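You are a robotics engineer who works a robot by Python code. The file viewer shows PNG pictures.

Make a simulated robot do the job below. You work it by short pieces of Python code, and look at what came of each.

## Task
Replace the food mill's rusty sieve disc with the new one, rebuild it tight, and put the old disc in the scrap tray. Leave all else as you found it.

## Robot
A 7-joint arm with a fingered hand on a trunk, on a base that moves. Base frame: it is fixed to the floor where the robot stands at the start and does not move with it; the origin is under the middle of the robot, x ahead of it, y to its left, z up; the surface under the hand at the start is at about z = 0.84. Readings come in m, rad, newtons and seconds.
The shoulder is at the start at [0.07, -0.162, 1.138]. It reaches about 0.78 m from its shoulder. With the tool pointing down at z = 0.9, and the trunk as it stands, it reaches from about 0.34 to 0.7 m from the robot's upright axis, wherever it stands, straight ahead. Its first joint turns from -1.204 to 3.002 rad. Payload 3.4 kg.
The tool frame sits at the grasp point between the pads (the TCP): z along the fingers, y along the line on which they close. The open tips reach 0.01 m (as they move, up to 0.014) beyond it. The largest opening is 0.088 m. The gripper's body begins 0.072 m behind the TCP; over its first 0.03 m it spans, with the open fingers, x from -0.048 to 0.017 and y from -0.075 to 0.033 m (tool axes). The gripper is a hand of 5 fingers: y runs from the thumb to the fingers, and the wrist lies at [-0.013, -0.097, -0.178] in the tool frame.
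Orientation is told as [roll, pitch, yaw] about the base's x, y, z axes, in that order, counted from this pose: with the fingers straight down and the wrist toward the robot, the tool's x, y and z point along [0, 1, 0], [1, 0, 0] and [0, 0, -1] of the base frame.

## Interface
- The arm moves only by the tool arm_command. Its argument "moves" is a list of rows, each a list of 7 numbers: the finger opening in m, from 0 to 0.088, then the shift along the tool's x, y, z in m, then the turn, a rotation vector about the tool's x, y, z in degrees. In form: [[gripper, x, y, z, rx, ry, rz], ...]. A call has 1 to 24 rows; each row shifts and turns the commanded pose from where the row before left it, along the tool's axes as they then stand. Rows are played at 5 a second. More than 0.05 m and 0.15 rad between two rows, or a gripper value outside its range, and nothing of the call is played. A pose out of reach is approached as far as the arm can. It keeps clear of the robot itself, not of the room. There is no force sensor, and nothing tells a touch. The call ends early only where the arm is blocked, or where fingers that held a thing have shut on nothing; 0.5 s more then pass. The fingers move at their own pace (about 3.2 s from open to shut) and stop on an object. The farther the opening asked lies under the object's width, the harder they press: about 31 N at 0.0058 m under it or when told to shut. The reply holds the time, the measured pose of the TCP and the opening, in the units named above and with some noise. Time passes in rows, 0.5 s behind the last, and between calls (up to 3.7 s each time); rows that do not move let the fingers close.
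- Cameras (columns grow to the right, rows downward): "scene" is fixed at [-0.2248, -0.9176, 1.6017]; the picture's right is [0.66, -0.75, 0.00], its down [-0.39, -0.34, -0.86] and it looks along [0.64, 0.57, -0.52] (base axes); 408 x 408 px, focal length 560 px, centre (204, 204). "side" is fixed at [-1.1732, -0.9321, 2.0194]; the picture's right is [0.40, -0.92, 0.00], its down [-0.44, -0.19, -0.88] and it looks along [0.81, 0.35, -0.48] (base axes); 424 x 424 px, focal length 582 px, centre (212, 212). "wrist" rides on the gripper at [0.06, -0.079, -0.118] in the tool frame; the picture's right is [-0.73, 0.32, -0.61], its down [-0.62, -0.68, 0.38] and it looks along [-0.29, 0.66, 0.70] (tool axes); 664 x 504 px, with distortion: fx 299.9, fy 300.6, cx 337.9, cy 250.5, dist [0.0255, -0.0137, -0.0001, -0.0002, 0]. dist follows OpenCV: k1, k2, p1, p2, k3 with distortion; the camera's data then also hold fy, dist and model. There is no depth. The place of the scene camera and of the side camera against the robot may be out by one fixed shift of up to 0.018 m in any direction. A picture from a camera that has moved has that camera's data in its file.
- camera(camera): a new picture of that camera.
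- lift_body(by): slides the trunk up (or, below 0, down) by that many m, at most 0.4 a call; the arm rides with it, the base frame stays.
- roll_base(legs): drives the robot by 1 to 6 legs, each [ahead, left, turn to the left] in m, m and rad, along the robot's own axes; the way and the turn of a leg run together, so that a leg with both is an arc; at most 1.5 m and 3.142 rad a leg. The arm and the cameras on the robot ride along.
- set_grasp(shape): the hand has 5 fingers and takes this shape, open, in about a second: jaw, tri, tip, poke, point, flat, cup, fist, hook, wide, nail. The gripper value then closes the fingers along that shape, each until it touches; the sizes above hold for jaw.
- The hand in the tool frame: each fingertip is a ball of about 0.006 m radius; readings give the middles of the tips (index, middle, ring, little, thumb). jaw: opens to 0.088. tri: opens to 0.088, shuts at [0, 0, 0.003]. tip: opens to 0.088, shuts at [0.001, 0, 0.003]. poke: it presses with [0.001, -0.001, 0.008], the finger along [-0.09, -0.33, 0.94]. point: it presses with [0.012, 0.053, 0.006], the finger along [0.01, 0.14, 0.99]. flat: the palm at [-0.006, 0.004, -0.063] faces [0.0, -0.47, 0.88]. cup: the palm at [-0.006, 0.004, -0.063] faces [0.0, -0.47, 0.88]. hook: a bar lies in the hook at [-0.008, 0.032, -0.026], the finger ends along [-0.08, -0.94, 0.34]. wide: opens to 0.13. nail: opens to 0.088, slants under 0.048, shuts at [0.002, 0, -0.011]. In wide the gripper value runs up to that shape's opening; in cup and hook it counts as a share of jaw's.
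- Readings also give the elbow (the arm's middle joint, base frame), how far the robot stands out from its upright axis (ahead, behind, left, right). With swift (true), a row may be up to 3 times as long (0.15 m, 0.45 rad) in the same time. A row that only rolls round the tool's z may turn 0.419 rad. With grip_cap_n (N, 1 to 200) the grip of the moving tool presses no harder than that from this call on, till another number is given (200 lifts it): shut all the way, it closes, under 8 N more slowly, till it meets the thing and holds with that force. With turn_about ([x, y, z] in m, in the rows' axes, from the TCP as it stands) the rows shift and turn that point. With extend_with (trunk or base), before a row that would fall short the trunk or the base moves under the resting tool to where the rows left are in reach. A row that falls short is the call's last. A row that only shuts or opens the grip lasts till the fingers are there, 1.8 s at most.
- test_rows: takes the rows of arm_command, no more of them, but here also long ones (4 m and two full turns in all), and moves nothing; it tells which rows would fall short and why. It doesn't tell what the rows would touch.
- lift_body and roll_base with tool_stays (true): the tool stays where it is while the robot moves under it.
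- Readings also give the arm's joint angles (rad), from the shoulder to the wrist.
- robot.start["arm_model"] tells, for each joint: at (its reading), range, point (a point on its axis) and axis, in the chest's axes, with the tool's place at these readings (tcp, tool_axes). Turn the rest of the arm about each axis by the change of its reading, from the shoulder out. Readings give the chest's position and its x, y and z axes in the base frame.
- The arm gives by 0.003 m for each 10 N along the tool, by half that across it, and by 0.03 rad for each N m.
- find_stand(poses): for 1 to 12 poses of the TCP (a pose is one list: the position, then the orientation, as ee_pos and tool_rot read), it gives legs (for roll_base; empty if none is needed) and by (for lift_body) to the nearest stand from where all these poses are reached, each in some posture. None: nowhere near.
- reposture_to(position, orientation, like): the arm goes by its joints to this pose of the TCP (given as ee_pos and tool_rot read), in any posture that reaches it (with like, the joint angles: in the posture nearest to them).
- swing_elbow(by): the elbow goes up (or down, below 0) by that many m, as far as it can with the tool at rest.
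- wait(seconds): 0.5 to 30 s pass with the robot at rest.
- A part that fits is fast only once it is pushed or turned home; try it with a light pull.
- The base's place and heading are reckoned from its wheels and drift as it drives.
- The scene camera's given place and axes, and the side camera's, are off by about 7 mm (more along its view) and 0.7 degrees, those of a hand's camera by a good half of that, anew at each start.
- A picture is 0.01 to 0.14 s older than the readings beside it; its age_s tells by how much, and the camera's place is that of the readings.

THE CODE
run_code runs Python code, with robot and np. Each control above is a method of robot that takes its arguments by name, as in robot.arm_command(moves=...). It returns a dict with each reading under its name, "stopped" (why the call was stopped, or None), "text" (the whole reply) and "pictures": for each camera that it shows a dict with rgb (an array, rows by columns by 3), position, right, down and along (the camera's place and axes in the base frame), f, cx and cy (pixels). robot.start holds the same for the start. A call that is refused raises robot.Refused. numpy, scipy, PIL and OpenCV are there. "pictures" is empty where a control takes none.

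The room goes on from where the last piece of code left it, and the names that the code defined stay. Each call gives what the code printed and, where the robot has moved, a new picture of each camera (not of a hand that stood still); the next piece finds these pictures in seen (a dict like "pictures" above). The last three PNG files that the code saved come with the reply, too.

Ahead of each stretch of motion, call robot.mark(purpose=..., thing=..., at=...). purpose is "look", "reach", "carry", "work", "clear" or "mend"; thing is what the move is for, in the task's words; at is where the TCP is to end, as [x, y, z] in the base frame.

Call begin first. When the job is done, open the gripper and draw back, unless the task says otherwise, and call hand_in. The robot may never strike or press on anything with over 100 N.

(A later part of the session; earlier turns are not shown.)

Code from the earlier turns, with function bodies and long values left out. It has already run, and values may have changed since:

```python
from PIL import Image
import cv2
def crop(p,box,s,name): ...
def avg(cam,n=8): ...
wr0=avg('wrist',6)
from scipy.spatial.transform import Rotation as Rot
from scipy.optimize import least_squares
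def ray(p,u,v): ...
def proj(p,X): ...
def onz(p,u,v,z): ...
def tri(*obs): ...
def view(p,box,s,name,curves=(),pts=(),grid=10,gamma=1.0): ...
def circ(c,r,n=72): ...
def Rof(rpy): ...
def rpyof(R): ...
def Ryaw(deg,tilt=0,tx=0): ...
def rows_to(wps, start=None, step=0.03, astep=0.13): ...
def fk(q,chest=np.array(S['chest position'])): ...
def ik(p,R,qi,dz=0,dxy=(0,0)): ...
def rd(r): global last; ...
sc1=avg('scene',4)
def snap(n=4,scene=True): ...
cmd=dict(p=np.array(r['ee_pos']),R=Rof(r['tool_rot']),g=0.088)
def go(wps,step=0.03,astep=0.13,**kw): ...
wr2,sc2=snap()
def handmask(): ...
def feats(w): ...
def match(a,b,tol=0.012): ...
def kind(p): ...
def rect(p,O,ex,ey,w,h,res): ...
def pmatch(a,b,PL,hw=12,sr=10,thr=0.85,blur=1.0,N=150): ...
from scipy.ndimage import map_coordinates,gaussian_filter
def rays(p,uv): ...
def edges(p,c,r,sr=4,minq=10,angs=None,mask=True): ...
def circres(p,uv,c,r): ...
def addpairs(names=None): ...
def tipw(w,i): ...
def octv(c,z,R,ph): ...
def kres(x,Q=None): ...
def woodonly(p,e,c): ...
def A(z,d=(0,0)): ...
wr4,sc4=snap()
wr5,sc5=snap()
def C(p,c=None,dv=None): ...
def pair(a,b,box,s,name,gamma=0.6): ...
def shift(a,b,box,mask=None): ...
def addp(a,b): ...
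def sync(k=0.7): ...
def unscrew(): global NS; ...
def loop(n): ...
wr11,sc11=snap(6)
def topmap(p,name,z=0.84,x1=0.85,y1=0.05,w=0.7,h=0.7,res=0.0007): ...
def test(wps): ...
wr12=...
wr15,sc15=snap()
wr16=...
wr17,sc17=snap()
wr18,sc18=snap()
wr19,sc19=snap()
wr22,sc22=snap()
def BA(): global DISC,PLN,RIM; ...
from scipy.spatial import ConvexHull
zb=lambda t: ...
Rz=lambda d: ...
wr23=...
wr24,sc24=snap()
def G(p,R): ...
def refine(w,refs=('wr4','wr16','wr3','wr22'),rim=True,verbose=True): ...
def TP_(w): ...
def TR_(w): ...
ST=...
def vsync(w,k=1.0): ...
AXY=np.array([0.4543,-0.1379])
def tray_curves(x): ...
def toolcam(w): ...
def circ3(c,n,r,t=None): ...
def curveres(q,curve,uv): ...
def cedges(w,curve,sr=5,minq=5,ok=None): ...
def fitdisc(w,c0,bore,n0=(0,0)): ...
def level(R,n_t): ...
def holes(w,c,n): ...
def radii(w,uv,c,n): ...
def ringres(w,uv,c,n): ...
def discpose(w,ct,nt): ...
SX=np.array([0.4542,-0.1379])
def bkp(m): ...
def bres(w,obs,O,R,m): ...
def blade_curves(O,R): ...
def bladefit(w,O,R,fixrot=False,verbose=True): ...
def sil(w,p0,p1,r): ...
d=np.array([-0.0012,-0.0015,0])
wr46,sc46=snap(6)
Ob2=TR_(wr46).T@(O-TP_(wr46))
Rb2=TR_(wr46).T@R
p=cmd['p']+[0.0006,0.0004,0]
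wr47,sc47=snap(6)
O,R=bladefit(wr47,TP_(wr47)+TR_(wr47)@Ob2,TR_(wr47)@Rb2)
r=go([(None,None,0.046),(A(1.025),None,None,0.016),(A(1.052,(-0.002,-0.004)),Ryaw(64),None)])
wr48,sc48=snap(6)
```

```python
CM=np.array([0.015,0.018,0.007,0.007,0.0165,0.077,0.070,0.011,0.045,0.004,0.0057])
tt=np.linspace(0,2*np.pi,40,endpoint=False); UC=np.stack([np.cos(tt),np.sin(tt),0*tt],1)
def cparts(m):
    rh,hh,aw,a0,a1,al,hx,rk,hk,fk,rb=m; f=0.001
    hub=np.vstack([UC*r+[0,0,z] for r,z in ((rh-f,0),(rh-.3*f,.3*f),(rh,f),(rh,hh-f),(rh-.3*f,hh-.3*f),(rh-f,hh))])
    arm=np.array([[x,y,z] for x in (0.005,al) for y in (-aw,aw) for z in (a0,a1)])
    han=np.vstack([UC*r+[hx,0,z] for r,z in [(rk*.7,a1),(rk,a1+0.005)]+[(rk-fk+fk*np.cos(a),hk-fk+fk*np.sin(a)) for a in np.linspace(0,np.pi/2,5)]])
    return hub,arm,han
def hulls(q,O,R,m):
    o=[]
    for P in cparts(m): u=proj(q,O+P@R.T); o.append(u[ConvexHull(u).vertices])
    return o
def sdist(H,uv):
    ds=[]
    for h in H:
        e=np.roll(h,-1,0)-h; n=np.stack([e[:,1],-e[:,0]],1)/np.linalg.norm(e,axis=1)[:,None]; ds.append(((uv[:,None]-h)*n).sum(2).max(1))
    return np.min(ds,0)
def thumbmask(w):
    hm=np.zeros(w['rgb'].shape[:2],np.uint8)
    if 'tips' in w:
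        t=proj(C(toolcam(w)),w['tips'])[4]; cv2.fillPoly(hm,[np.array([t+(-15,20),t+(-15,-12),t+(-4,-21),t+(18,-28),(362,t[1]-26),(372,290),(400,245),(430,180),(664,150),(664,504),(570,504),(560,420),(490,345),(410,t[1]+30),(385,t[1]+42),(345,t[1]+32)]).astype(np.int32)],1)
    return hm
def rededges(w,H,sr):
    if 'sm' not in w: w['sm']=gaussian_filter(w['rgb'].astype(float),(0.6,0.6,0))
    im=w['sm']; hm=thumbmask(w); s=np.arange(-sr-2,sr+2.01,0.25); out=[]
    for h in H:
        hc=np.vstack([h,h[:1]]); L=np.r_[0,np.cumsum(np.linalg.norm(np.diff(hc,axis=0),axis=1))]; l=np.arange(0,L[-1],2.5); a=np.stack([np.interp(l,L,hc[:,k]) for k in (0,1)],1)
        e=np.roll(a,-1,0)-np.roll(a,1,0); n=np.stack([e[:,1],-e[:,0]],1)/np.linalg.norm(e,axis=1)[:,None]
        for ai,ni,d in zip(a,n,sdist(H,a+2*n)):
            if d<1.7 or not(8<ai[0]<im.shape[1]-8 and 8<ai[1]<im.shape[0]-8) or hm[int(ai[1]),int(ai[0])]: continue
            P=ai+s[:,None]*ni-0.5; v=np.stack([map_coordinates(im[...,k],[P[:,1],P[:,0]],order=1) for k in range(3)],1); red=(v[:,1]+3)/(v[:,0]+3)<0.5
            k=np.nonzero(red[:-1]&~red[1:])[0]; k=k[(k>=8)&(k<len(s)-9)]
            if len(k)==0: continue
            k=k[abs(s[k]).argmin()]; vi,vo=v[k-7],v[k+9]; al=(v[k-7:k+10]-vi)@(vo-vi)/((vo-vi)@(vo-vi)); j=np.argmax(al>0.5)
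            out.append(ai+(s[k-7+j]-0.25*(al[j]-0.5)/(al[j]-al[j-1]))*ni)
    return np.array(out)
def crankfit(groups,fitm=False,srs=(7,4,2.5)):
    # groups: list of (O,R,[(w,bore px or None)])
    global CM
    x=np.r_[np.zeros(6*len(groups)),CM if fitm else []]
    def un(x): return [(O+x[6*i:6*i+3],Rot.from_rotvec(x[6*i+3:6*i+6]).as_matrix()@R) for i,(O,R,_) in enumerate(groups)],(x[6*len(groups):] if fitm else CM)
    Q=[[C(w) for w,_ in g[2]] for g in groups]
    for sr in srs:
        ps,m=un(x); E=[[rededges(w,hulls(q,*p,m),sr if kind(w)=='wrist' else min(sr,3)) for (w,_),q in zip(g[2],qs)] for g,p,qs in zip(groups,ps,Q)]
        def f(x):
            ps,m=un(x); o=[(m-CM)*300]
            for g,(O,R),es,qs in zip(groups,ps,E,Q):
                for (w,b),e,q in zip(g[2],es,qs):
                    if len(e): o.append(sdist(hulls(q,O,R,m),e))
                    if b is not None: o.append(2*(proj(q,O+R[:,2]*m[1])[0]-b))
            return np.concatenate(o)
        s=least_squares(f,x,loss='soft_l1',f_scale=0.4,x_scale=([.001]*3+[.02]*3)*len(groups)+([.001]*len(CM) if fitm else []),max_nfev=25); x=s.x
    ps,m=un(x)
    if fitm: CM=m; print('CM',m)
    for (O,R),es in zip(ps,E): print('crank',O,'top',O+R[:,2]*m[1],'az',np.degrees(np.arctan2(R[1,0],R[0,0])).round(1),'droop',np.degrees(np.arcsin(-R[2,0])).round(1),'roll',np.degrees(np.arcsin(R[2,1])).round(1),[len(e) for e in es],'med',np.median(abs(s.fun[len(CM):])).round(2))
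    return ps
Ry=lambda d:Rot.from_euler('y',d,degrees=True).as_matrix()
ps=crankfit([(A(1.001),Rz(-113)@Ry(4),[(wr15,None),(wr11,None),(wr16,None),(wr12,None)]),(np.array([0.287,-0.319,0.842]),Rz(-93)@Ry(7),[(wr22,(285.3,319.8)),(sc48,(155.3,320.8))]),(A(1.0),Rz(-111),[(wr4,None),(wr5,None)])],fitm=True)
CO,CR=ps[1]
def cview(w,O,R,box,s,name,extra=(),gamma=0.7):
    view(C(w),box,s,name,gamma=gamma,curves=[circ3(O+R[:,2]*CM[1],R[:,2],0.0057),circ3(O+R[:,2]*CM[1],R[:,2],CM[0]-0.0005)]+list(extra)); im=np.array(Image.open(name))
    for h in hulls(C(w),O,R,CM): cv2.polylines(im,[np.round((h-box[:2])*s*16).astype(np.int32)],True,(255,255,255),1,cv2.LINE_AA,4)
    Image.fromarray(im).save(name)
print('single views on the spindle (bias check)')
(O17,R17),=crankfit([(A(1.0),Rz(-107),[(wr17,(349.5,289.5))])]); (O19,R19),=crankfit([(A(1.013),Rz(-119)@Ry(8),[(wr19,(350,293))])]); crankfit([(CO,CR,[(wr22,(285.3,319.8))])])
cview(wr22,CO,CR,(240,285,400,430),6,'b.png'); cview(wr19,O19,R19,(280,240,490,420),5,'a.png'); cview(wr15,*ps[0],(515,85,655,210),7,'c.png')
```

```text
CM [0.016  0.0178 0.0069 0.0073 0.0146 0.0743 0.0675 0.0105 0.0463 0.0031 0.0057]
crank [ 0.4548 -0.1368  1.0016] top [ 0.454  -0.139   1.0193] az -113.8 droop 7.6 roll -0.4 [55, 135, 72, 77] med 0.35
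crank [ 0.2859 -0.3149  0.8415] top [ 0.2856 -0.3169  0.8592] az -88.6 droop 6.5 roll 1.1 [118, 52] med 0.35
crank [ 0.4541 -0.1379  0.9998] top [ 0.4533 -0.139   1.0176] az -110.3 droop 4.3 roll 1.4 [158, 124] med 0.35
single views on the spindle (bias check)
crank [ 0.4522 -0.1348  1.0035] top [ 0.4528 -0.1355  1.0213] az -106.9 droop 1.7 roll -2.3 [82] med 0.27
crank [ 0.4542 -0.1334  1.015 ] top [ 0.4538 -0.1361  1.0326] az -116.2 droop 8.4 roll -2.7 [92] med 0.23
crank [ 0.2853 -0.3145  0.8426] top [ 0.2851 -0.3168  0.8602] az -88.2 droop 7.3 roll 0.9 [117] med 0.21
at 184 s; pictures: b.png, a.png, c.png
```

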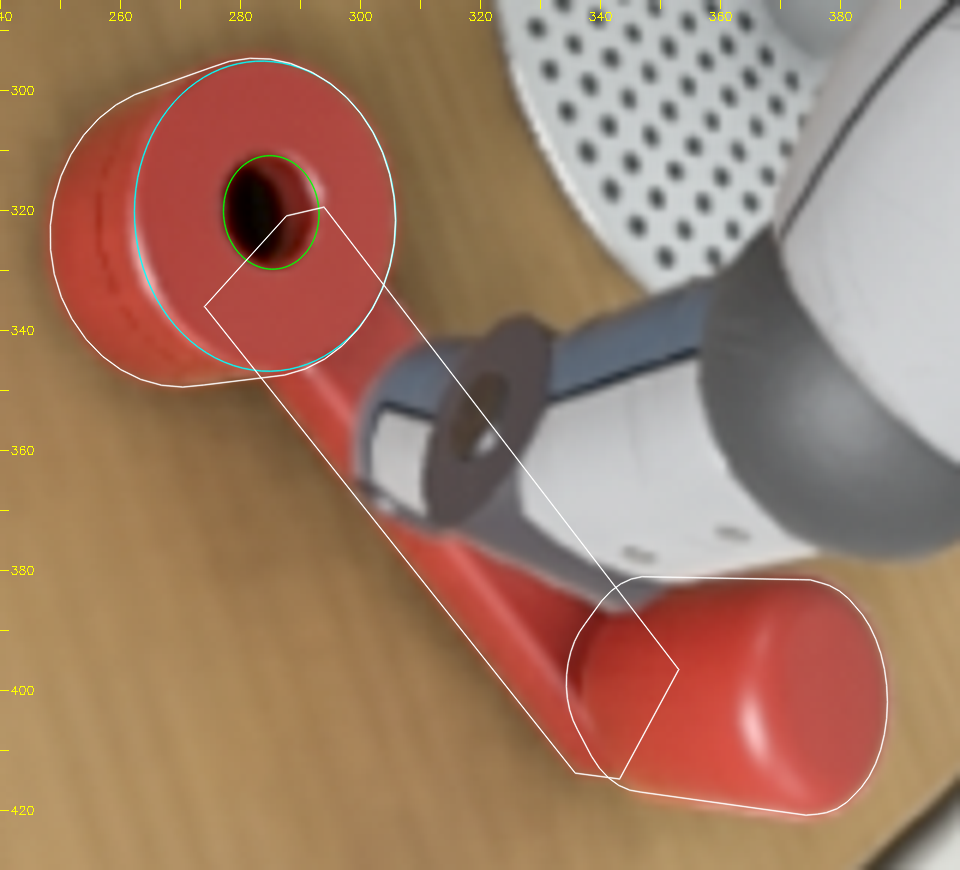

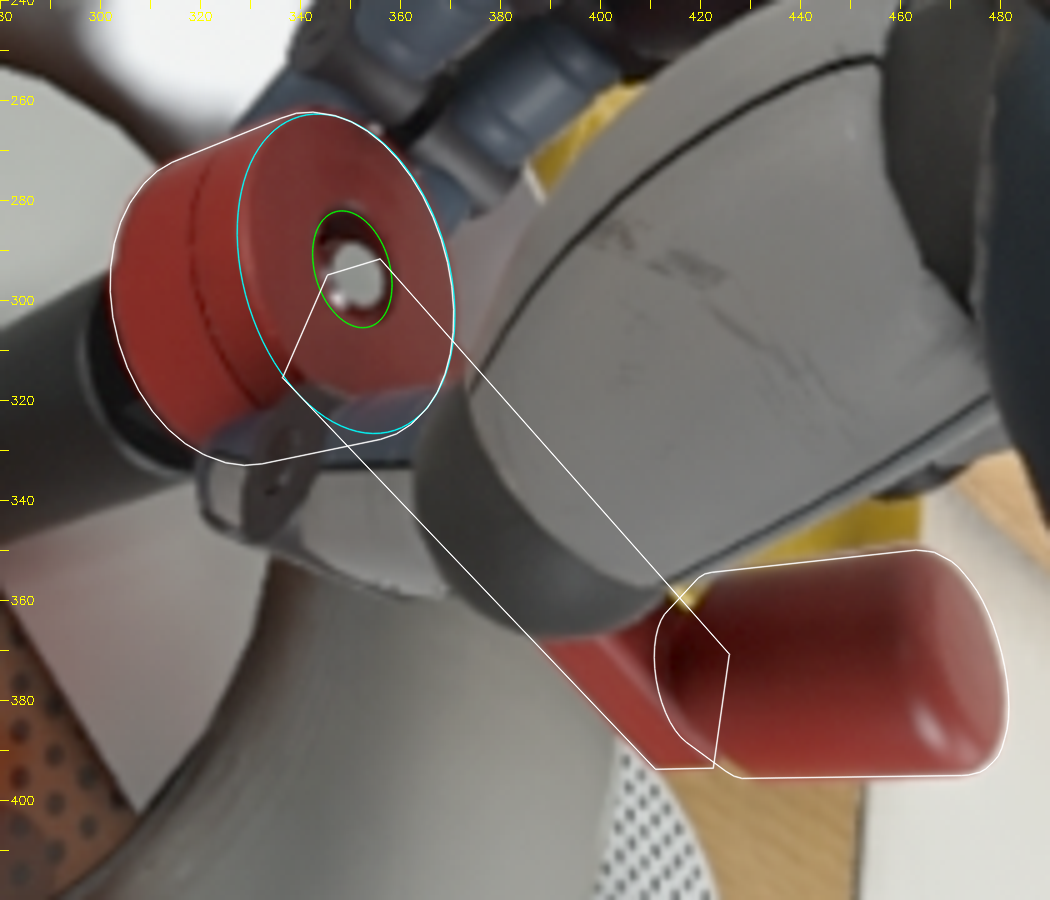

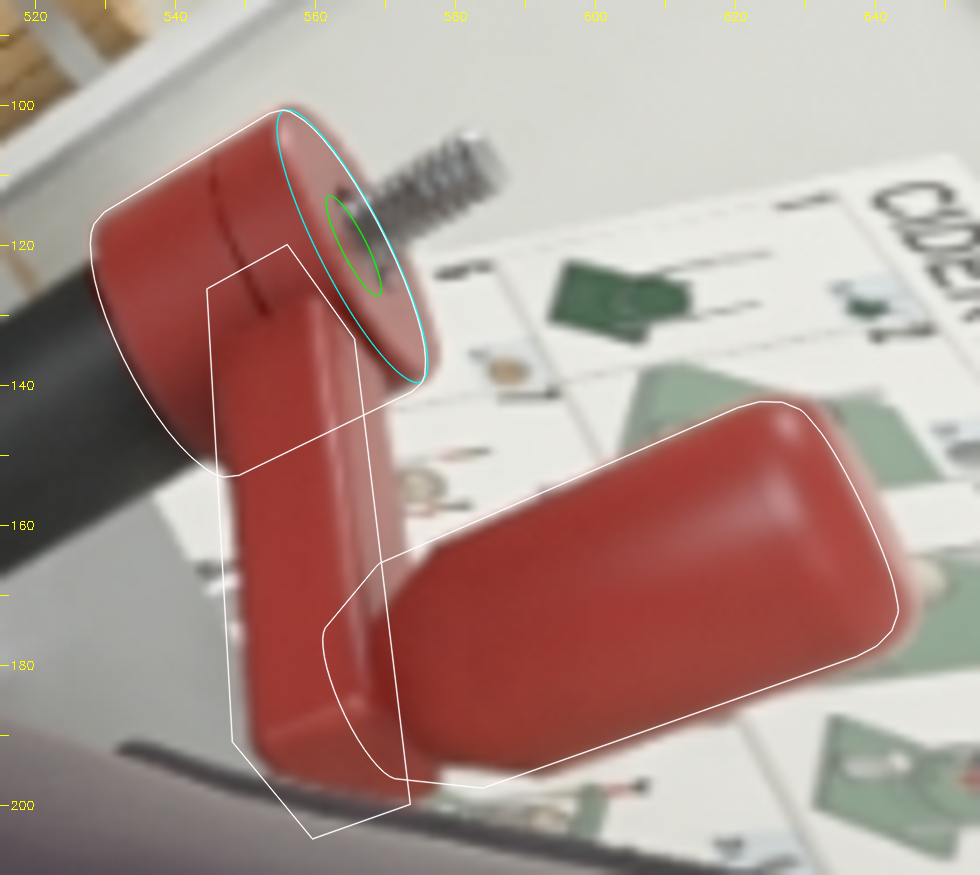

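```python
import inspect
def rededges(w,H,sr):
    if 'sm' not in w: w['sm']=gaussian_filter(w['rgb'].astype(float),(0.6,0.6,0))
    im=w['sm']; hm=thumbmask(w); s=np.arange(-sr-2,sr+2.01,0.25); out=[]; thr=w.get('thr',0.55)
    if 'thr' in w: hm[:196]=0
    for h in H:
        hc=np.vstack([h,h[:1]]); L=np.r_[0,np.cumsum(np.linalg.norm(np.diff(hc,axis=0),axis=1))]; l=np.arange(0,L[-1],2.5); a=np.stack([np.interp(l,L,hc[:,k]) for k in (0,1)],1)
        e=np.roll(a,-1,0)-np.roll(a,1,0); n=np.stack([e[:,1],-e[:,0]],1)/np.linalg.norm(e,axis=1)[:,None]
        for ai,ni,d in zip(a,n,sdist(H,a+2*n)):
            if d<1.7 or not(8<ai[0]<im.shape[1]-8 and 8<ai[1]<im.shape[0]-8) or hm[int(ai[1]),int(ai[0])]: continue
            P=ai+s[:,None]*ni-0.5; v=np.stack([map_coordinates(im[...,k],[P[:,1],P[:,0]],order=1) for k in range(3)],1); red=((v[:,1]+3)/(v[:,0]+3)<thr)&(v[:,2]>0.65*v[:,1])
            k=np.nonzero(red[:-1]&~red[1:])[0]; k=k[(k>=8)&(k<len(s)-9)]
            if len(k)==0: continue
            k=k[abs(s[k]).argmin()]; vi,vo=v[k-7],v[k+9]
            if (vo[1]+3)/(vo[0]+3)<thr+0.05: continue
            al=(v[k-7:k+10]-vi)@(vo-vi)/((vo-vi)@(vo-vi)); j=np.argmax(al>0.5)
            out.append(ai+(s[k-7+j]-0.25*(al[j]-0.5)/(al[j]-al[j-1]))*ni)
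    return np.array(out)
wr15['thr']=0.82; wr12['thr']=0.82
for w in (wr17,wr18,wr19): refine(w)
CM[3:5]+=0.001
ps=crankfit([(*ps[0],[(wr15,None),(wr11,None),(wr16,None),(wr12,None)]),(*ps[1],[(wr22,(285.3,319.8)),(sc48,(155.3,320.8))]),(A(1.0),Rz(-113),[(wr0,None),(sc1,None),(wr2,None)][:2])],fitm=True,srs=(4,3,2.5))
CO,CR=ps[1]
print('lowest points on the table',[(CO+P@CR.T)[:,2].min().round(4) for P in cparts(CM)])
print('single views on the spindle (bias check)')
(O17,R17),=crankfit([(O17,R17,[(wr17,(349.5,289.5))])]); (O19,R19),=crankfit([(O19,R19,[(wr19,(350,293))])]); crankfit([(CO,CR,[(wr22,(285.3,319.8))])])
print('with scene'); crankfit([(O17,R17,[(wr17,(349.5,289.5)),(sc17,None)])]); crankfit([(O19,R19,[(wr19,(350,293)),(sc19,None)])])
cview(wr17,O17,R17,(280,240,500,420),5,'b.png'); cview(wr19,O19,R19,(280,240,490,420),5,'a.png',extra=[circ(ST[0],0.003)]); cview(wr15,*ps[0],(515,85,655,210),7,'c.png')
```

```text
refine 114 51 dv mm/mrad [ 0.8 -0.4  0.8 -0.9 -1.2 -1.3] med 0.05
refine 111 50 dv mm/mrad [-0.2  0.5 -0.8 -0.1 -1.8  0.7] med 0.05
refine 110 48 dv mm/mrad [ 0.3  0.  -0.3 -0.8 -0.8  0.4] med 0.06
CM [0.0159 0.0185 0.0067 0.0074 0.0169 0.0741 0.0675 0.0105 0.0471 0.0031 0.0057]
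crank [ 0.4548 -0.1367  1.0013] top [ 0.4538 -0.1389  1.0197] az -113.4 droop 7.4 roll 0.1 [136, 128, 74, 83] med 0.37
crank [ 0.2869 -0.315   0.8402] top [ 0.2862 -0.317   0.8587] az -89.1 droop 6.1 roll 2.1 [53, 44] med 0.37
crank [ 0.4557 -0.1381  0.9991] top [ 0.4541 -0.1382  1.0176] az -112.6 droop 2.4 roll 4.3 [78, 30] med 0.37
lowest points on the table [np.float64(0.8386), np.float64(0.8396), np.float64(0.8491)]
single views on the spindle (bias check)
crank [ 0.4537 -0.1355  1.0031] top [ 0.4539 -0.1363  1.0216] az -106.8 droop 2.2 roll -1.1 [80] med 0.26
crank [ 0.4543 -0.1329  1.0148] top [ 0.454  -0.1357  1.0331] az -116.4 droop 8.2 roll -3.2 [94] med 0.21
crank [ 0.2874 -0.3154  0.8394] top [ 0.2868 -0.3171  0.8579] az -89.6 droop 5.4 roll 1.8 [53] med 0.14
with scene
crank [ 0.4541 -0.1358  1.0025] top [ 0.4541 -0.1366  1.0211] az -106.9 droop 2.6 roll -0.8 [80, 25] med 0.28
crank [ 0.4548 -0.1336  1.0138] top [ 0.4545 -0.1363  1.0321] az -116.7 droop 7.8 roll -2.8 [94, 30] med 0.3
at 184 s; pictures: b.png, a.png, c.png
```

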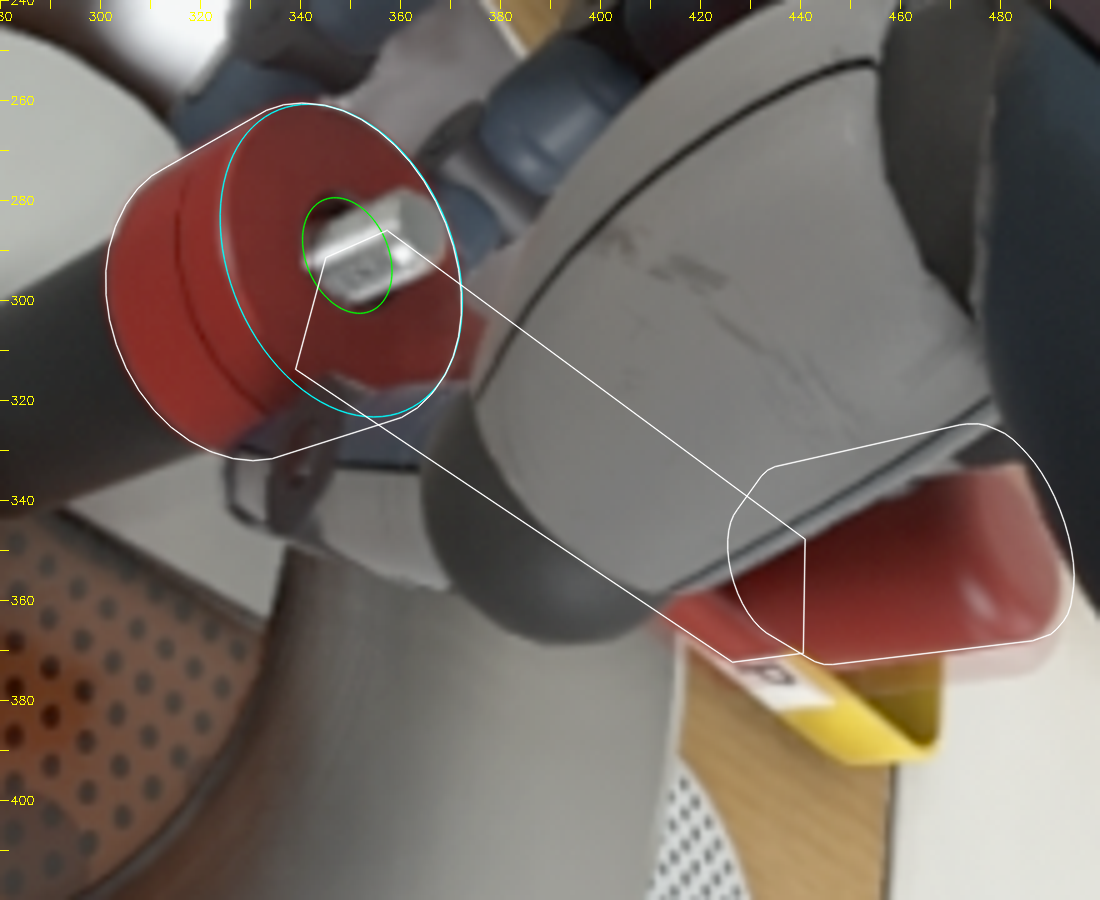

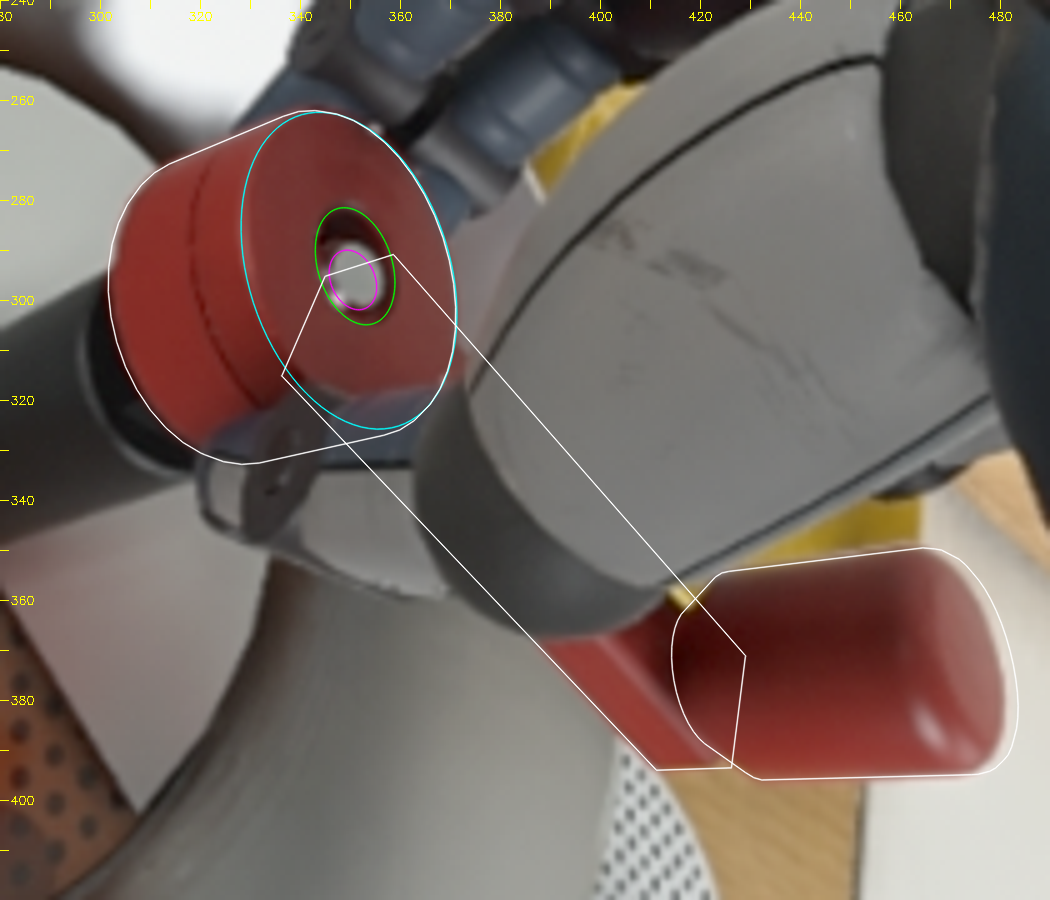

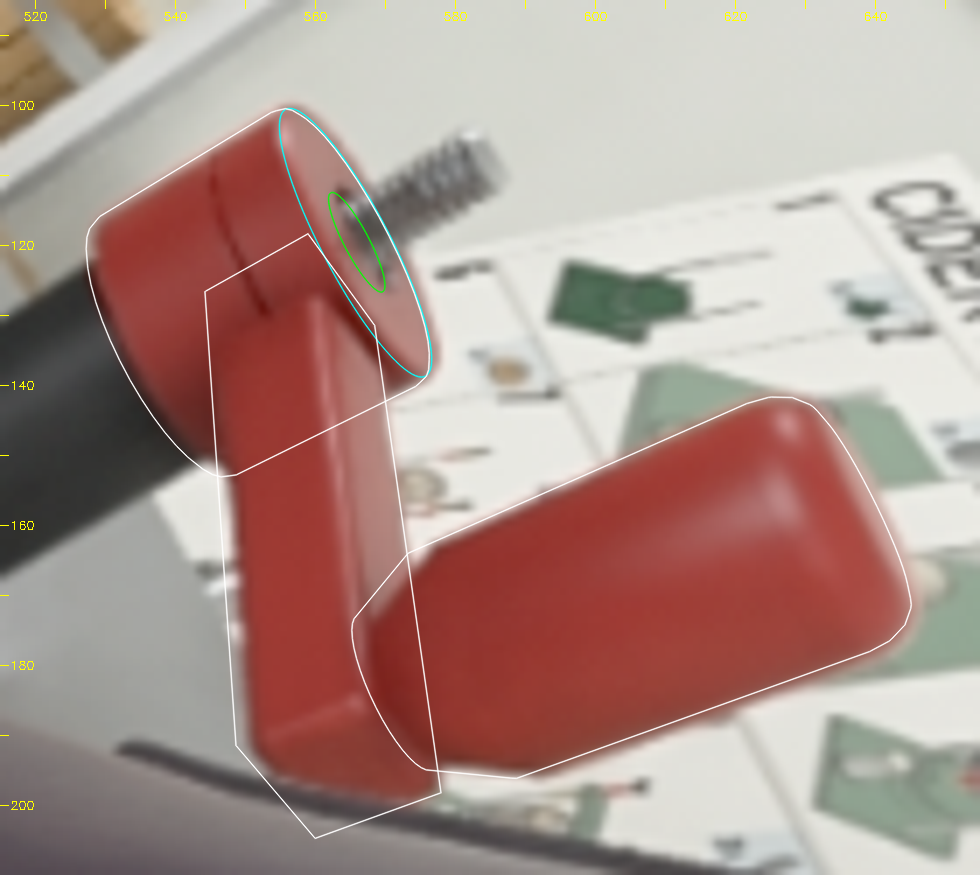

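```python
vsync(wr48,0.8)
CH=np.array([0.2862,-0.3160,0.8510]); RG=Rz(-89)@Ry(8.5)@Rz(89)@Ryaw(9); PG=G(CH,RG); up=-RG[:,2]
wps=[((0.42,-0.25,1.045),Ryaw(40,2),0.052),((0.345,-0.315,0.975),Ryaw(20,6),None),(PG+up*0.06+[0.005,0,0],RG,None),(PG+up*0.028,RG,None,0.016)]
rows,_=rows_to(wps+[(PG,RG,0.0)],step=1,astep=3); t=robot.test_rows(moves=rows)['text']; print(t)
if 'would fall short' not in t:
    robot.mark(purpose='reach',thing='red crank of the food mill',at=list(PG))
    r=go(wps); print(r['joint angles'])
    wr49,sc49=snap(); refine(wr49,refs=('wr21','wr22'),rim=False)
    (O,R),=crankfit([(CO,CR,[(wr49,None)])]); cview(wr49,O,R,(240,240,480,440),4.5,'a.png')
```

```text
vsync mm [ 1.1 -0.1  1. ]
every row is in reach
fingertips at the last pose, as now bent (base frame): [[0.314, -0.304, 0.852], [0.317, -0.318, 0.85], [0.284, -0.345, 0.897], [0.285, -0.355, 0.9], [0.257, -0.321, 0.85]]
t 188.5 stopped None pos [0.2859, -0.3202, 0.882] rpy [ 8.1 -1.3  9.1] w 0.0513
   err mm [-0.9  0.6  0.4] deg [-0.31 -0.19  0.13]
[1.395, 1.789, -2.258, 2.232, 0.312, -0.305, 1.108]
refine 64 0 dv mm/mrad [ 0.4  0.1 -0.5 -1.   0.1  0.4] med 0.04
crank [ 0.289  -0.3162  0.8375] top [ 0.2882 -0.3171  0.856 ] az -91.4 droop 2.8 roll 2.4 [63] med 0.13
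at 188 s; pictures: scene, wrist, side, a.png
```

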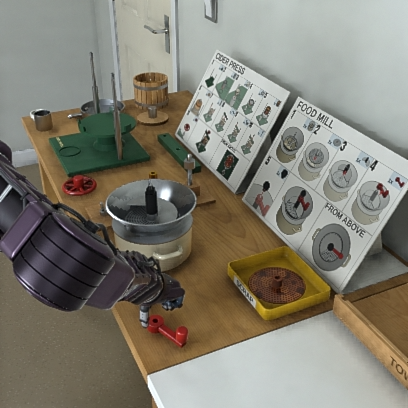

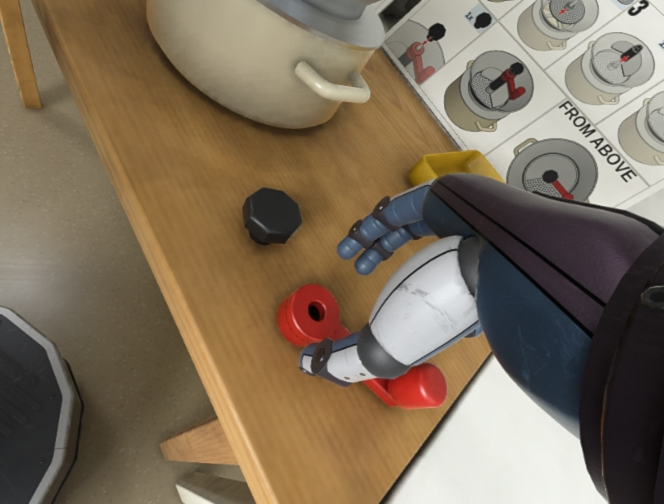

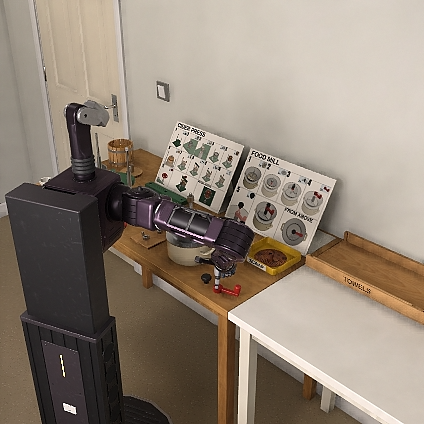

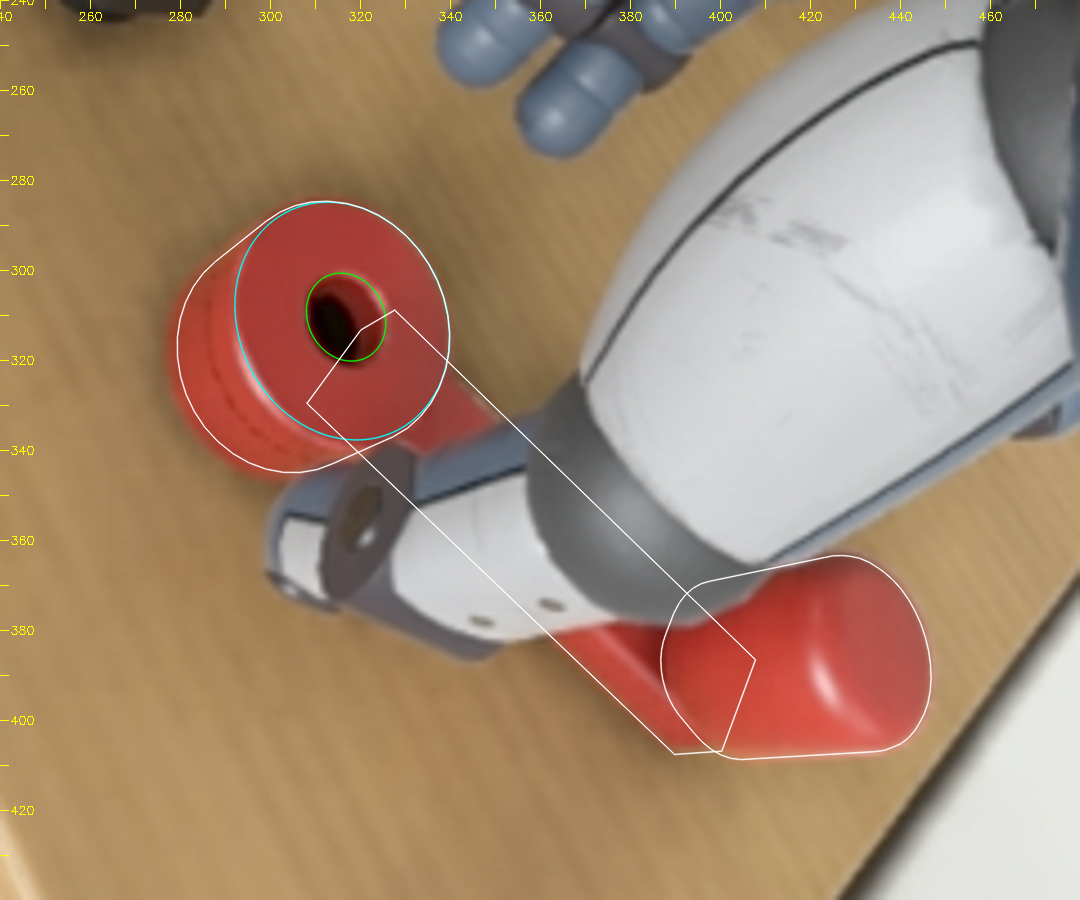

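```python
def rededges(w,H,sr):
    if 'sm' not in w: w['sm']=gaussian_filter(w['rgb'].astype(float),(0.6,0.6,0))
    im=w['sm']; hm=thumbmask(w); s=np.arange(-sr-2,sr+2.01,0.25); out=[]; thr=w.get('thr',0.5)
    if 'thr' in w: hm[:196]=0
    for h in H:
        hc=np.vstack([h,h[:1]]); L=np.r_[0,np.cumsum(np.linalg.norm(np.diff(hc,axis=0),axis=1))]; l=np.arange(0,L[-1],2.5); a=np.stack([np.interp(l,L,hc[:,k]) for k in (0,1)],1)
        e=np.roll(a,-1,0)-np.roll(a,1,0); n=np.stack([e[:,1],-e[:,0]],1)/np.linalg.norm(e,axis=1)[:,None]
        for ai,ni,d in zip(a,n,sdist(H,a+2*n)):
            if d<1.7 or not(8<ai[0]<im.shape[1]-8 and 8<ai[1]<im.shape[0]-8) or hm[int(ai[1]),int(ai[0])]: continue
            P=ai+s[:,None]*ni-0.5; v=np.stack([map_coordinates(im[...,k],[P[:,1],P[:,0]],order=1) for k in range(3)],1); red=((v[:,1]+3)/(v[:,0]+3)<thr)
            k=np.nonzero(red[:-1]&~red[1:])[0]; k=k[(k>=8)&(k<len(s)-9)]
            if len(k)==0: continue
            k=k[abs(s[k]).argmin()]; vi,vo=v[k-7],v[k+9]
            if (vo[1]+3)/(vo[0]+3)<thr+0.08: continue
            al=(v[k-7:k+10]-vi)@(vo-vi)/((vo-vi)@(vo-vi)); j=np.argmax(al>0.5)
            out.append(ai+(s[k-7+j]-0.25*(al[j]-0.5)/(al[j]-al[j-1]))*ni)
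    return np.array(out)
b=tri((C(wr49),316.7,310.3),(C(wr22),285.3,319.8),(C(sc48),155.3,320.8)); print(b,onz(C(wr49),316.7,310.3,0.8597))
crankfit([(CO,CR,[(wr49,(316.7,310.3))])])
CH=onz(C(wr49),316.7,310.3,0.8597)+[0,0.0011,-0.0087]; PG=G(CH,RG); vsync(wr49,0.9)
r=go([(PG,RG,0.046,0.009),(None,None,0.0),(None,None,0.0)],grip_cap_n=11); print(r['fingertips'])
robot.mark(purpose='carry',thing='red crank of the food mill',at=list(A(1.012)))
r=go([(PG+[0,0,0.012],RG,0.0,0.006),(PG+[0.008,0,0.05],Ryaw(8,3),0.0,0.019)]); print(r['fingertips'])
wr50,sc50=snap(); refine(wr50,refs=('wr21','wr22'),rim=False)
CO2=CH-Rz(-89)@Ry(7)@[0,0,0.009]; Oc=RG.T@(CO2-PG); Rc=RG.T@Rz(-89)@Ry(7)
(O,R),=crankfit([(TP_(wr50)+TR_(wr50)@Oc,TR_(wr50)@Rc,[(wr50,None),(sc50,None)])],srs=(14,7,4,2.5)); cview(wr50,O,R,(270,240,510,440),4.5,'a.png')
u,v=proj(C(sc50),O)[0].astype(int); cview(sc50,O,R,(u-25,v-30,u+45,v+30),12,'b.png')
```

```text
(array([ 0.2863, -0.3167,  0.8582]), [0.0003, 0.0002, 0.0003]) [ 0.2857 -0.3163  0.8597]
crank [ 0.2853 -0.3146  0.8417] top [ 0.2851 -0.3167  0.8601] az -88.7 droop 6.8 roll 0.8 [102] med 0.33
vsync mm [-0.5  0.7 -0.1]
t 191.5 stopped None pos [0.2857, -0.3153, 0.8536] rpy [ 8.5 -1.1  9.1] w 0.0254
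   err mm [-0.5  0.6 -0.3] deg [0.11 0.05 0.14]
[[0.0074, 0.0179, 0.0032], [-0.0083, 0.0169, 0.0032], [-0.0207, -0.006, -0.0507], [-0.0298, -0.0061, -0.0556], [0.0002, -0.0206, 0.0017]]
t 193.0 stopped None pos [0.2943, -0.3152, 0.9039] rpy [3.2 0.  8. ] w 0.0254
   err mm [ 0.1  0.7 -0. ] deg [ 0.15  0.02 -0.04]
[[0.0071, 0.0167, 0.0033], [-0.0083, 0.0169, 0.0032], [-0.0215, -0.0043, -0.0551], [-0.031, -0.0048, -0.0596], [-0.0004, -0.019, 0.0024]]
refine 77 0 dv mm/mrad [ 0.5 -0.7  0.3 -0.9 -0.4 -0.1] med 0.05
crank [ 0.2957 -0.3146  0.8918] top [ 0.295  -0.3164  0.9102] az -92.0 droop 5.6 roll 2.0 [131, 42] med 0.25
at 193 s; pictures: scene, wrist, side, a.png, b.png
```

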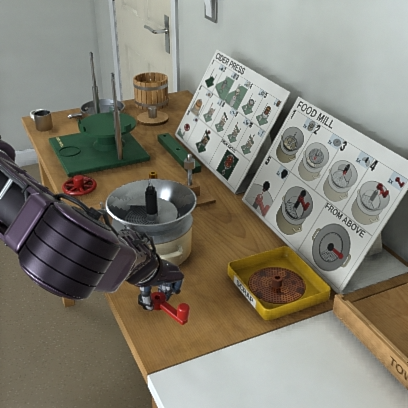

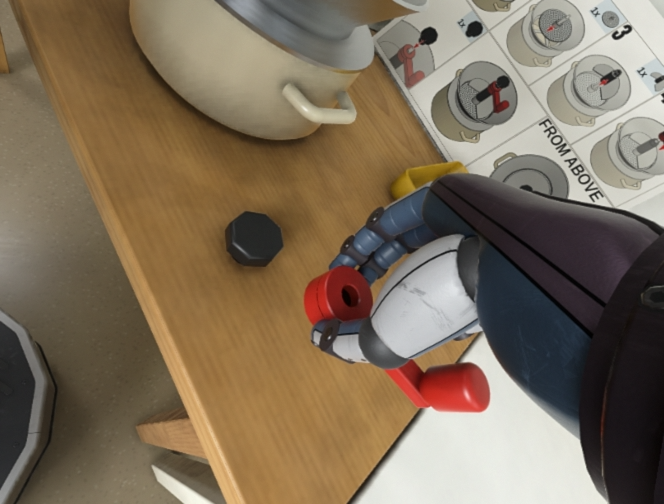

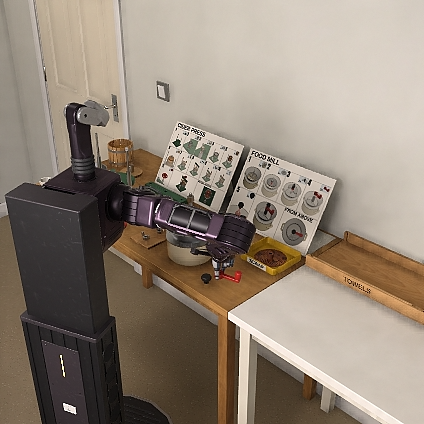

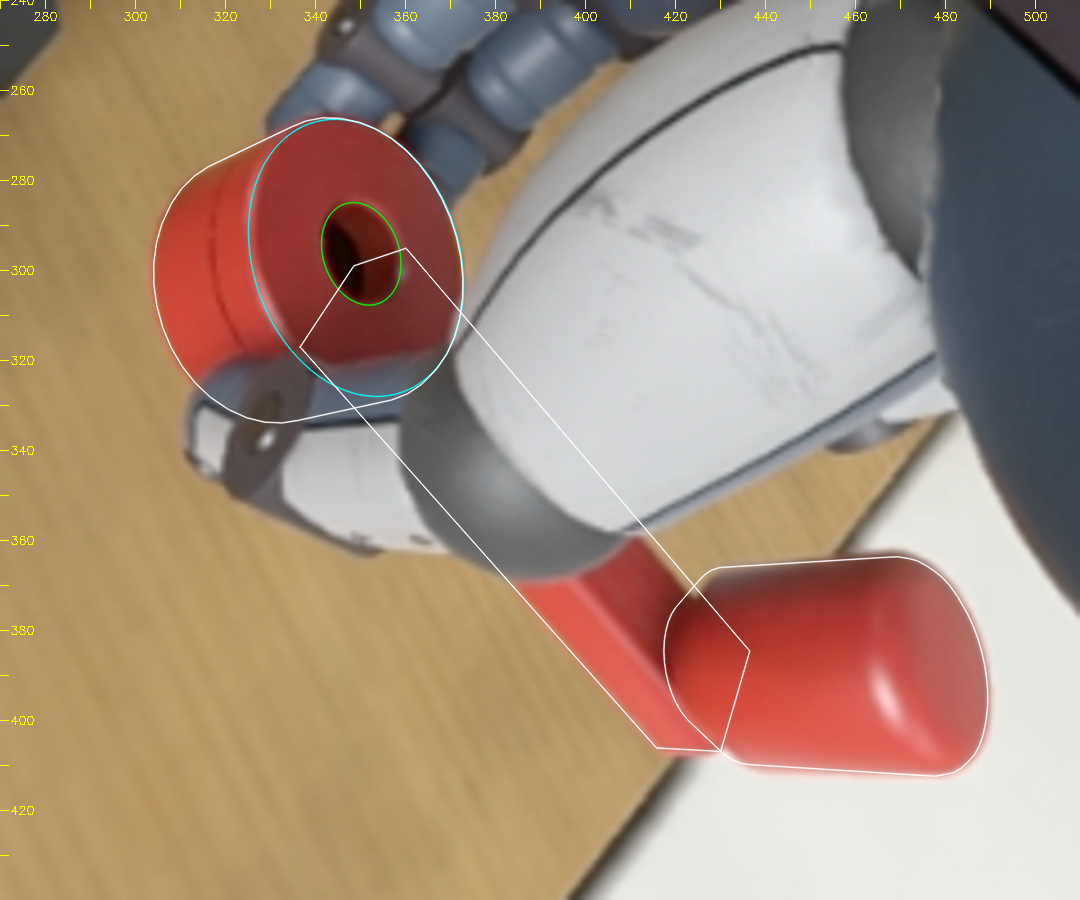

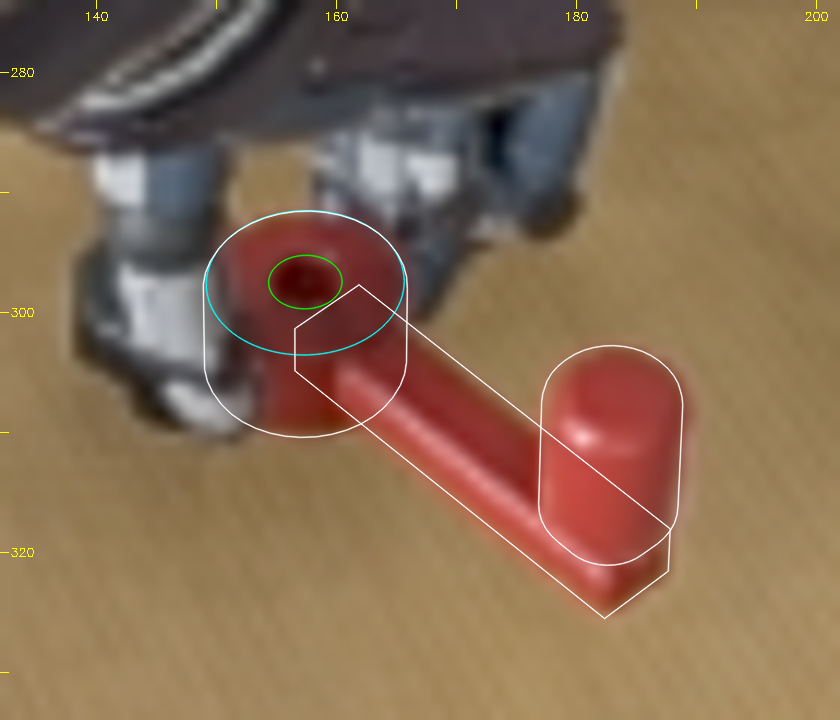

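```python
Oc=TR_(wr50).T@(O-TP_(wr50)); Rc=TR_(wr50).T@R; RI=Rz(-116.7)@Ry(0.5)@Rc.T; print(Oc,np.degrees(rpyof(RI))); vsync(wr50,0.8)
wps=[((0.34,-0.315,0.97),Ryaw(6,1),0.0),((0.41,-0.26,1.04),Ryaw(-4,-1),0.0),((0.447,-0.17,1.062),RI,0.0),(np.r_[SX,1.044]-RI@Oc,RI,0.0,0.016),(np.r_[SX,1.033]-RI@Oc,RI,0.0,0.006)]
rows,_=rows_to(wps+[(A(1.01),None,0)],step=1,astep=3); t=robot.test_rows(moves=rows)['text']; print(t)
def clook():
    global O,R
    w,s=snap(6); refine(w)
    (O,R),=crankfit([(TP_(w)+TR_(w)@Oc,TR_(w)@Rc,[(w,None)])],srs=(10,5,2.5)); print('off mm',(O[:2]-SX)*1000,'hand err',(TP_(w)-cmd['p'])*1000)
    cview(w,O,R,(240,240,510,440),4.2,'a.png',extra=[circ(ST[0],0.003),circ(np.r_[SX,0.999],0.012)])
    u,v=proj(C(s),O)[0].astype(int); cview(s,O,R,(u-30,v-30,u+40,v+40),12,'b.png')
    return w,s
if 'would fall short' not in t:
    r=go(wps); print(r['fingertips'],r['joint angles'],r['elbow'])
    wr51,sc51=clook()
```

```text
[0.0004 0.0011 0.0124] [ -1.6261   2.8077 -16.794 ]
vsync mm [0.6 0.  0.2]
every row is in reach
fingertips at the last pose, as now bent (base frame): [[0.472, -0.135, 1.005], [0.468, -0.15, 1.005], [0.448, -0.156, 1.065], [0.444, -0.165, 1.069], [0.436, -0.132, 1.008]]
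t 197.2 stopped None pos [0.4554, -0.1379, 1.0441] rpy [ -1.7   3.  -16.8] w 0.0218
   err mm [ 1.7 -0.1 -1.4] deg [-0.04  0.19 -0.05]
[[0.008, 0.0164, 0.0032], [-0.0073, 0.0168, 0.0029], [-0.0215, -0.0043, -0.0551], [-0.0306, -0.0039, -0.0593], [0.0003, -0.02, 0.0026]] [2.018, 0.724, -2.161, 2.248, 1.056, -1.318, 1.895] [0.2983, -0.3484, 1.3338]
refine 99 63 dv mm/mrad [-0.8  0.6 -0.3 -1.1 -1.9  1.6] med 0.05
crank [ 0.4535 -0.1352  1.0329] top [ 0.4535 -0.1362  1.0514] az -114.1 droop 2.9 roll -1.3 [99] med 0.2
off mm [-0.7061  2.6798] hand err [ 0.9073  0.5305 -1.6937]
at 197 s; pictures: scene, wrist, side, a.png, b.png
```

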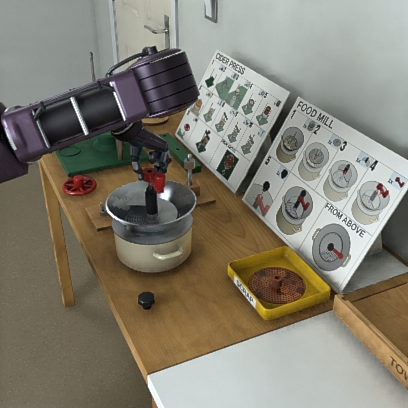

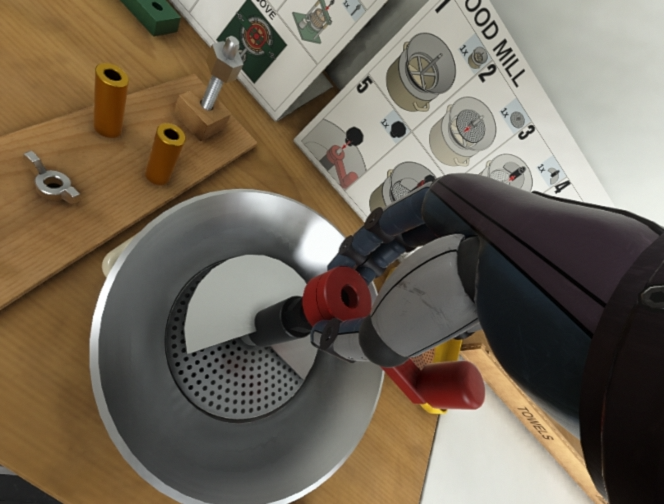

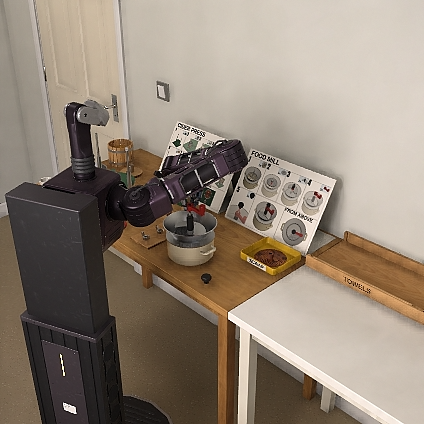

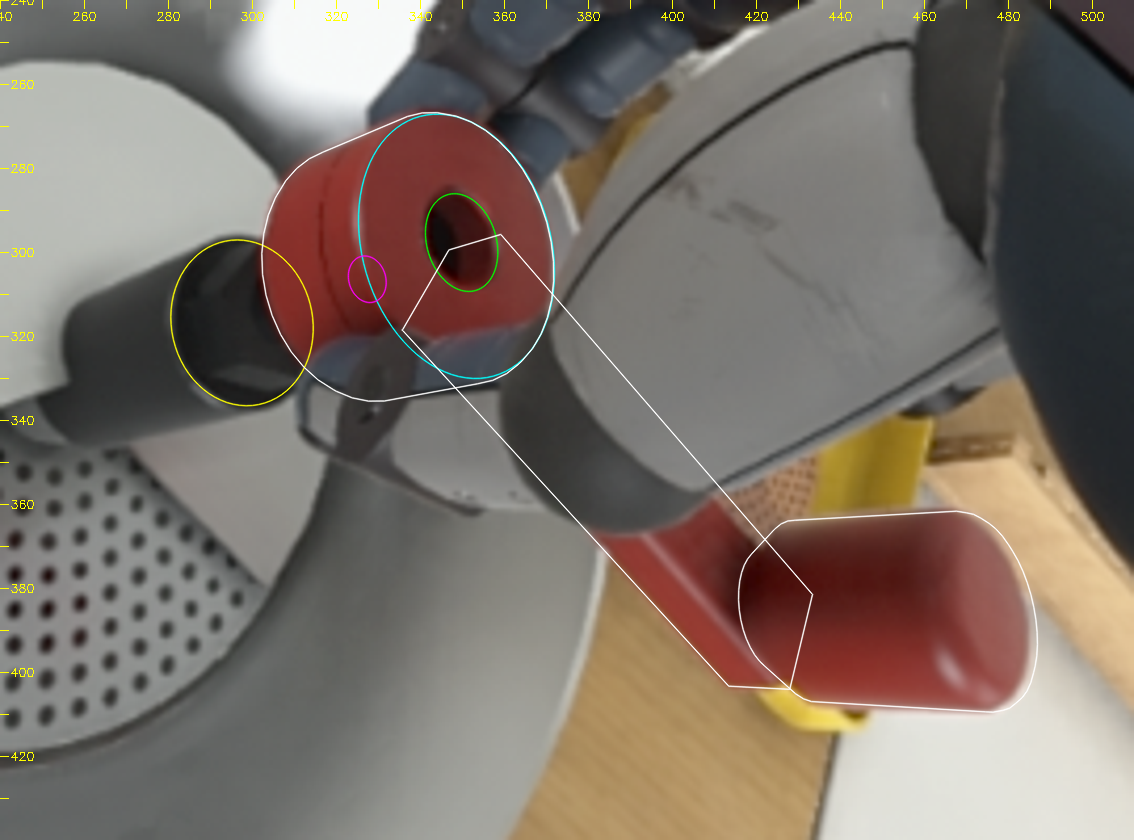

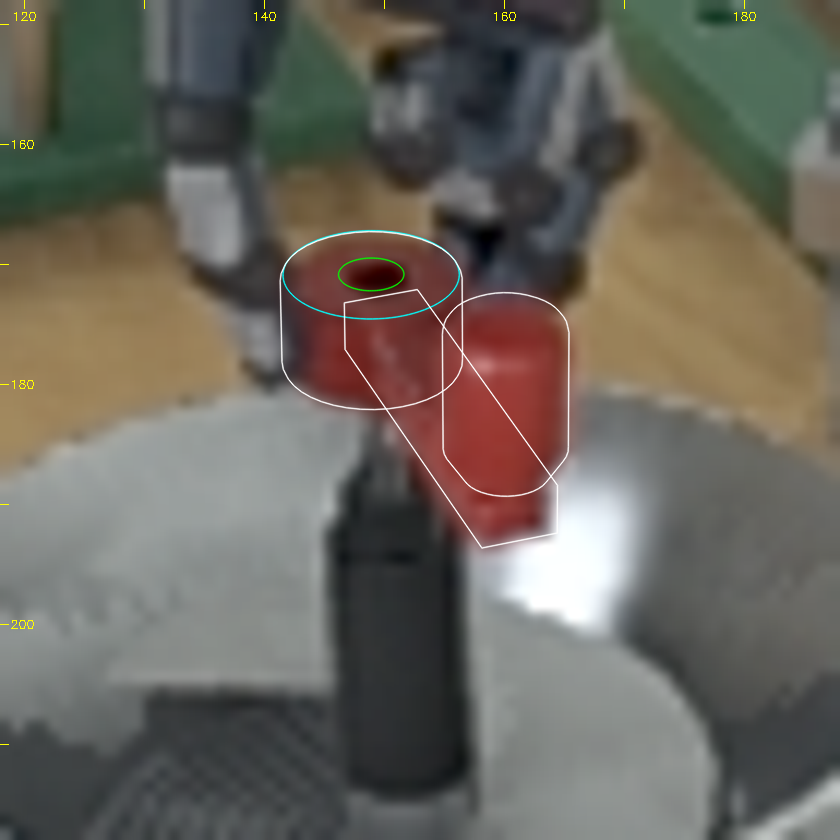

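```python
(O,R),=crankfit([(O,R,[(wr51,(350,297.5)),(sc51,(149.2,171))])],srs=(3,2.5))
_,Rbl=bladefit(wr51,A(0.950),Rz(-117))
for X in (onz(C(wr51),304,380,0.9355),): d=X[:2]-AXY; print(np.hypot(*d),np.degrees(np.arctan2(d[1],d[0])))
O=O+[0.0002,-0.0005,-0.0005]
Oc=TR_(wr51).T@(O-TP_(wr51)); Rc=TR_(wr51).T@R; RI=Rz(-116.7)@Ry(1.2)@Rc.T; vsync(wr51,0.9)
r=go([(np.r_[SX,1.022]-RI@Oc,RI,0.0,0.004),(np.r_[SX,1.0128]-RI@Oc,RI,0.0,0.003)]); print(r['fingertips'])
wr52,sc52=clook()
view(C(wr52),(325,270,375,320),16,'c.png',gamma=0.6)
```

```text
crank [ 0.454  -0.1358  1.032 ] top [ 0.454  -0.1366  1.0505] az -114.5 droop 2.4 roll -1.0 [97, 31] med 0.31
blade [ 0.4522 -0.1369  0.9555] d mm [-2.1  1.   5.5] rot [-0.1  1.5 -0.1] axis deg [1.5 0.1] az -117.1 70 11 med 0.16
0.05630028077900339 -116.55777663465716
vsync mm [ 0.9  0.5 -1.7]
t 199.0 stopped None pos [0.4545, -0.1397, 1.0245] rpy [ -3.    2.3 -19. ] w 0.0222
   err mm [-0.  -1.2 -0.6] deg [0.08 0.23 0.02]
[[0.008, 0.0164, 0.0032], [-0.0073, 0.0168, 0.0029], [-0.0215, -0.0043, -0.0551], [-0.0306, -0.0039, -0.0593], [0.0011, -0.0187, 0.0027]]
refine 105 60 dv mm/mrad [-0.3  0.3  0.4 -1.   0.3 -1.3] med 0.05
crank [ 0.4535 -0.137   1.0141] top [ 0.4535 -0.1374  1.0326] az -117.9 droop 1.1 roll -0.4 [102] med 0.29
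off mm [-0.6793  0.8549] hand err [-0.2745 -0.8441 -0.1702]
at 199 s; pictures: scene, wrist, side, a.png, b.png, c.png
```

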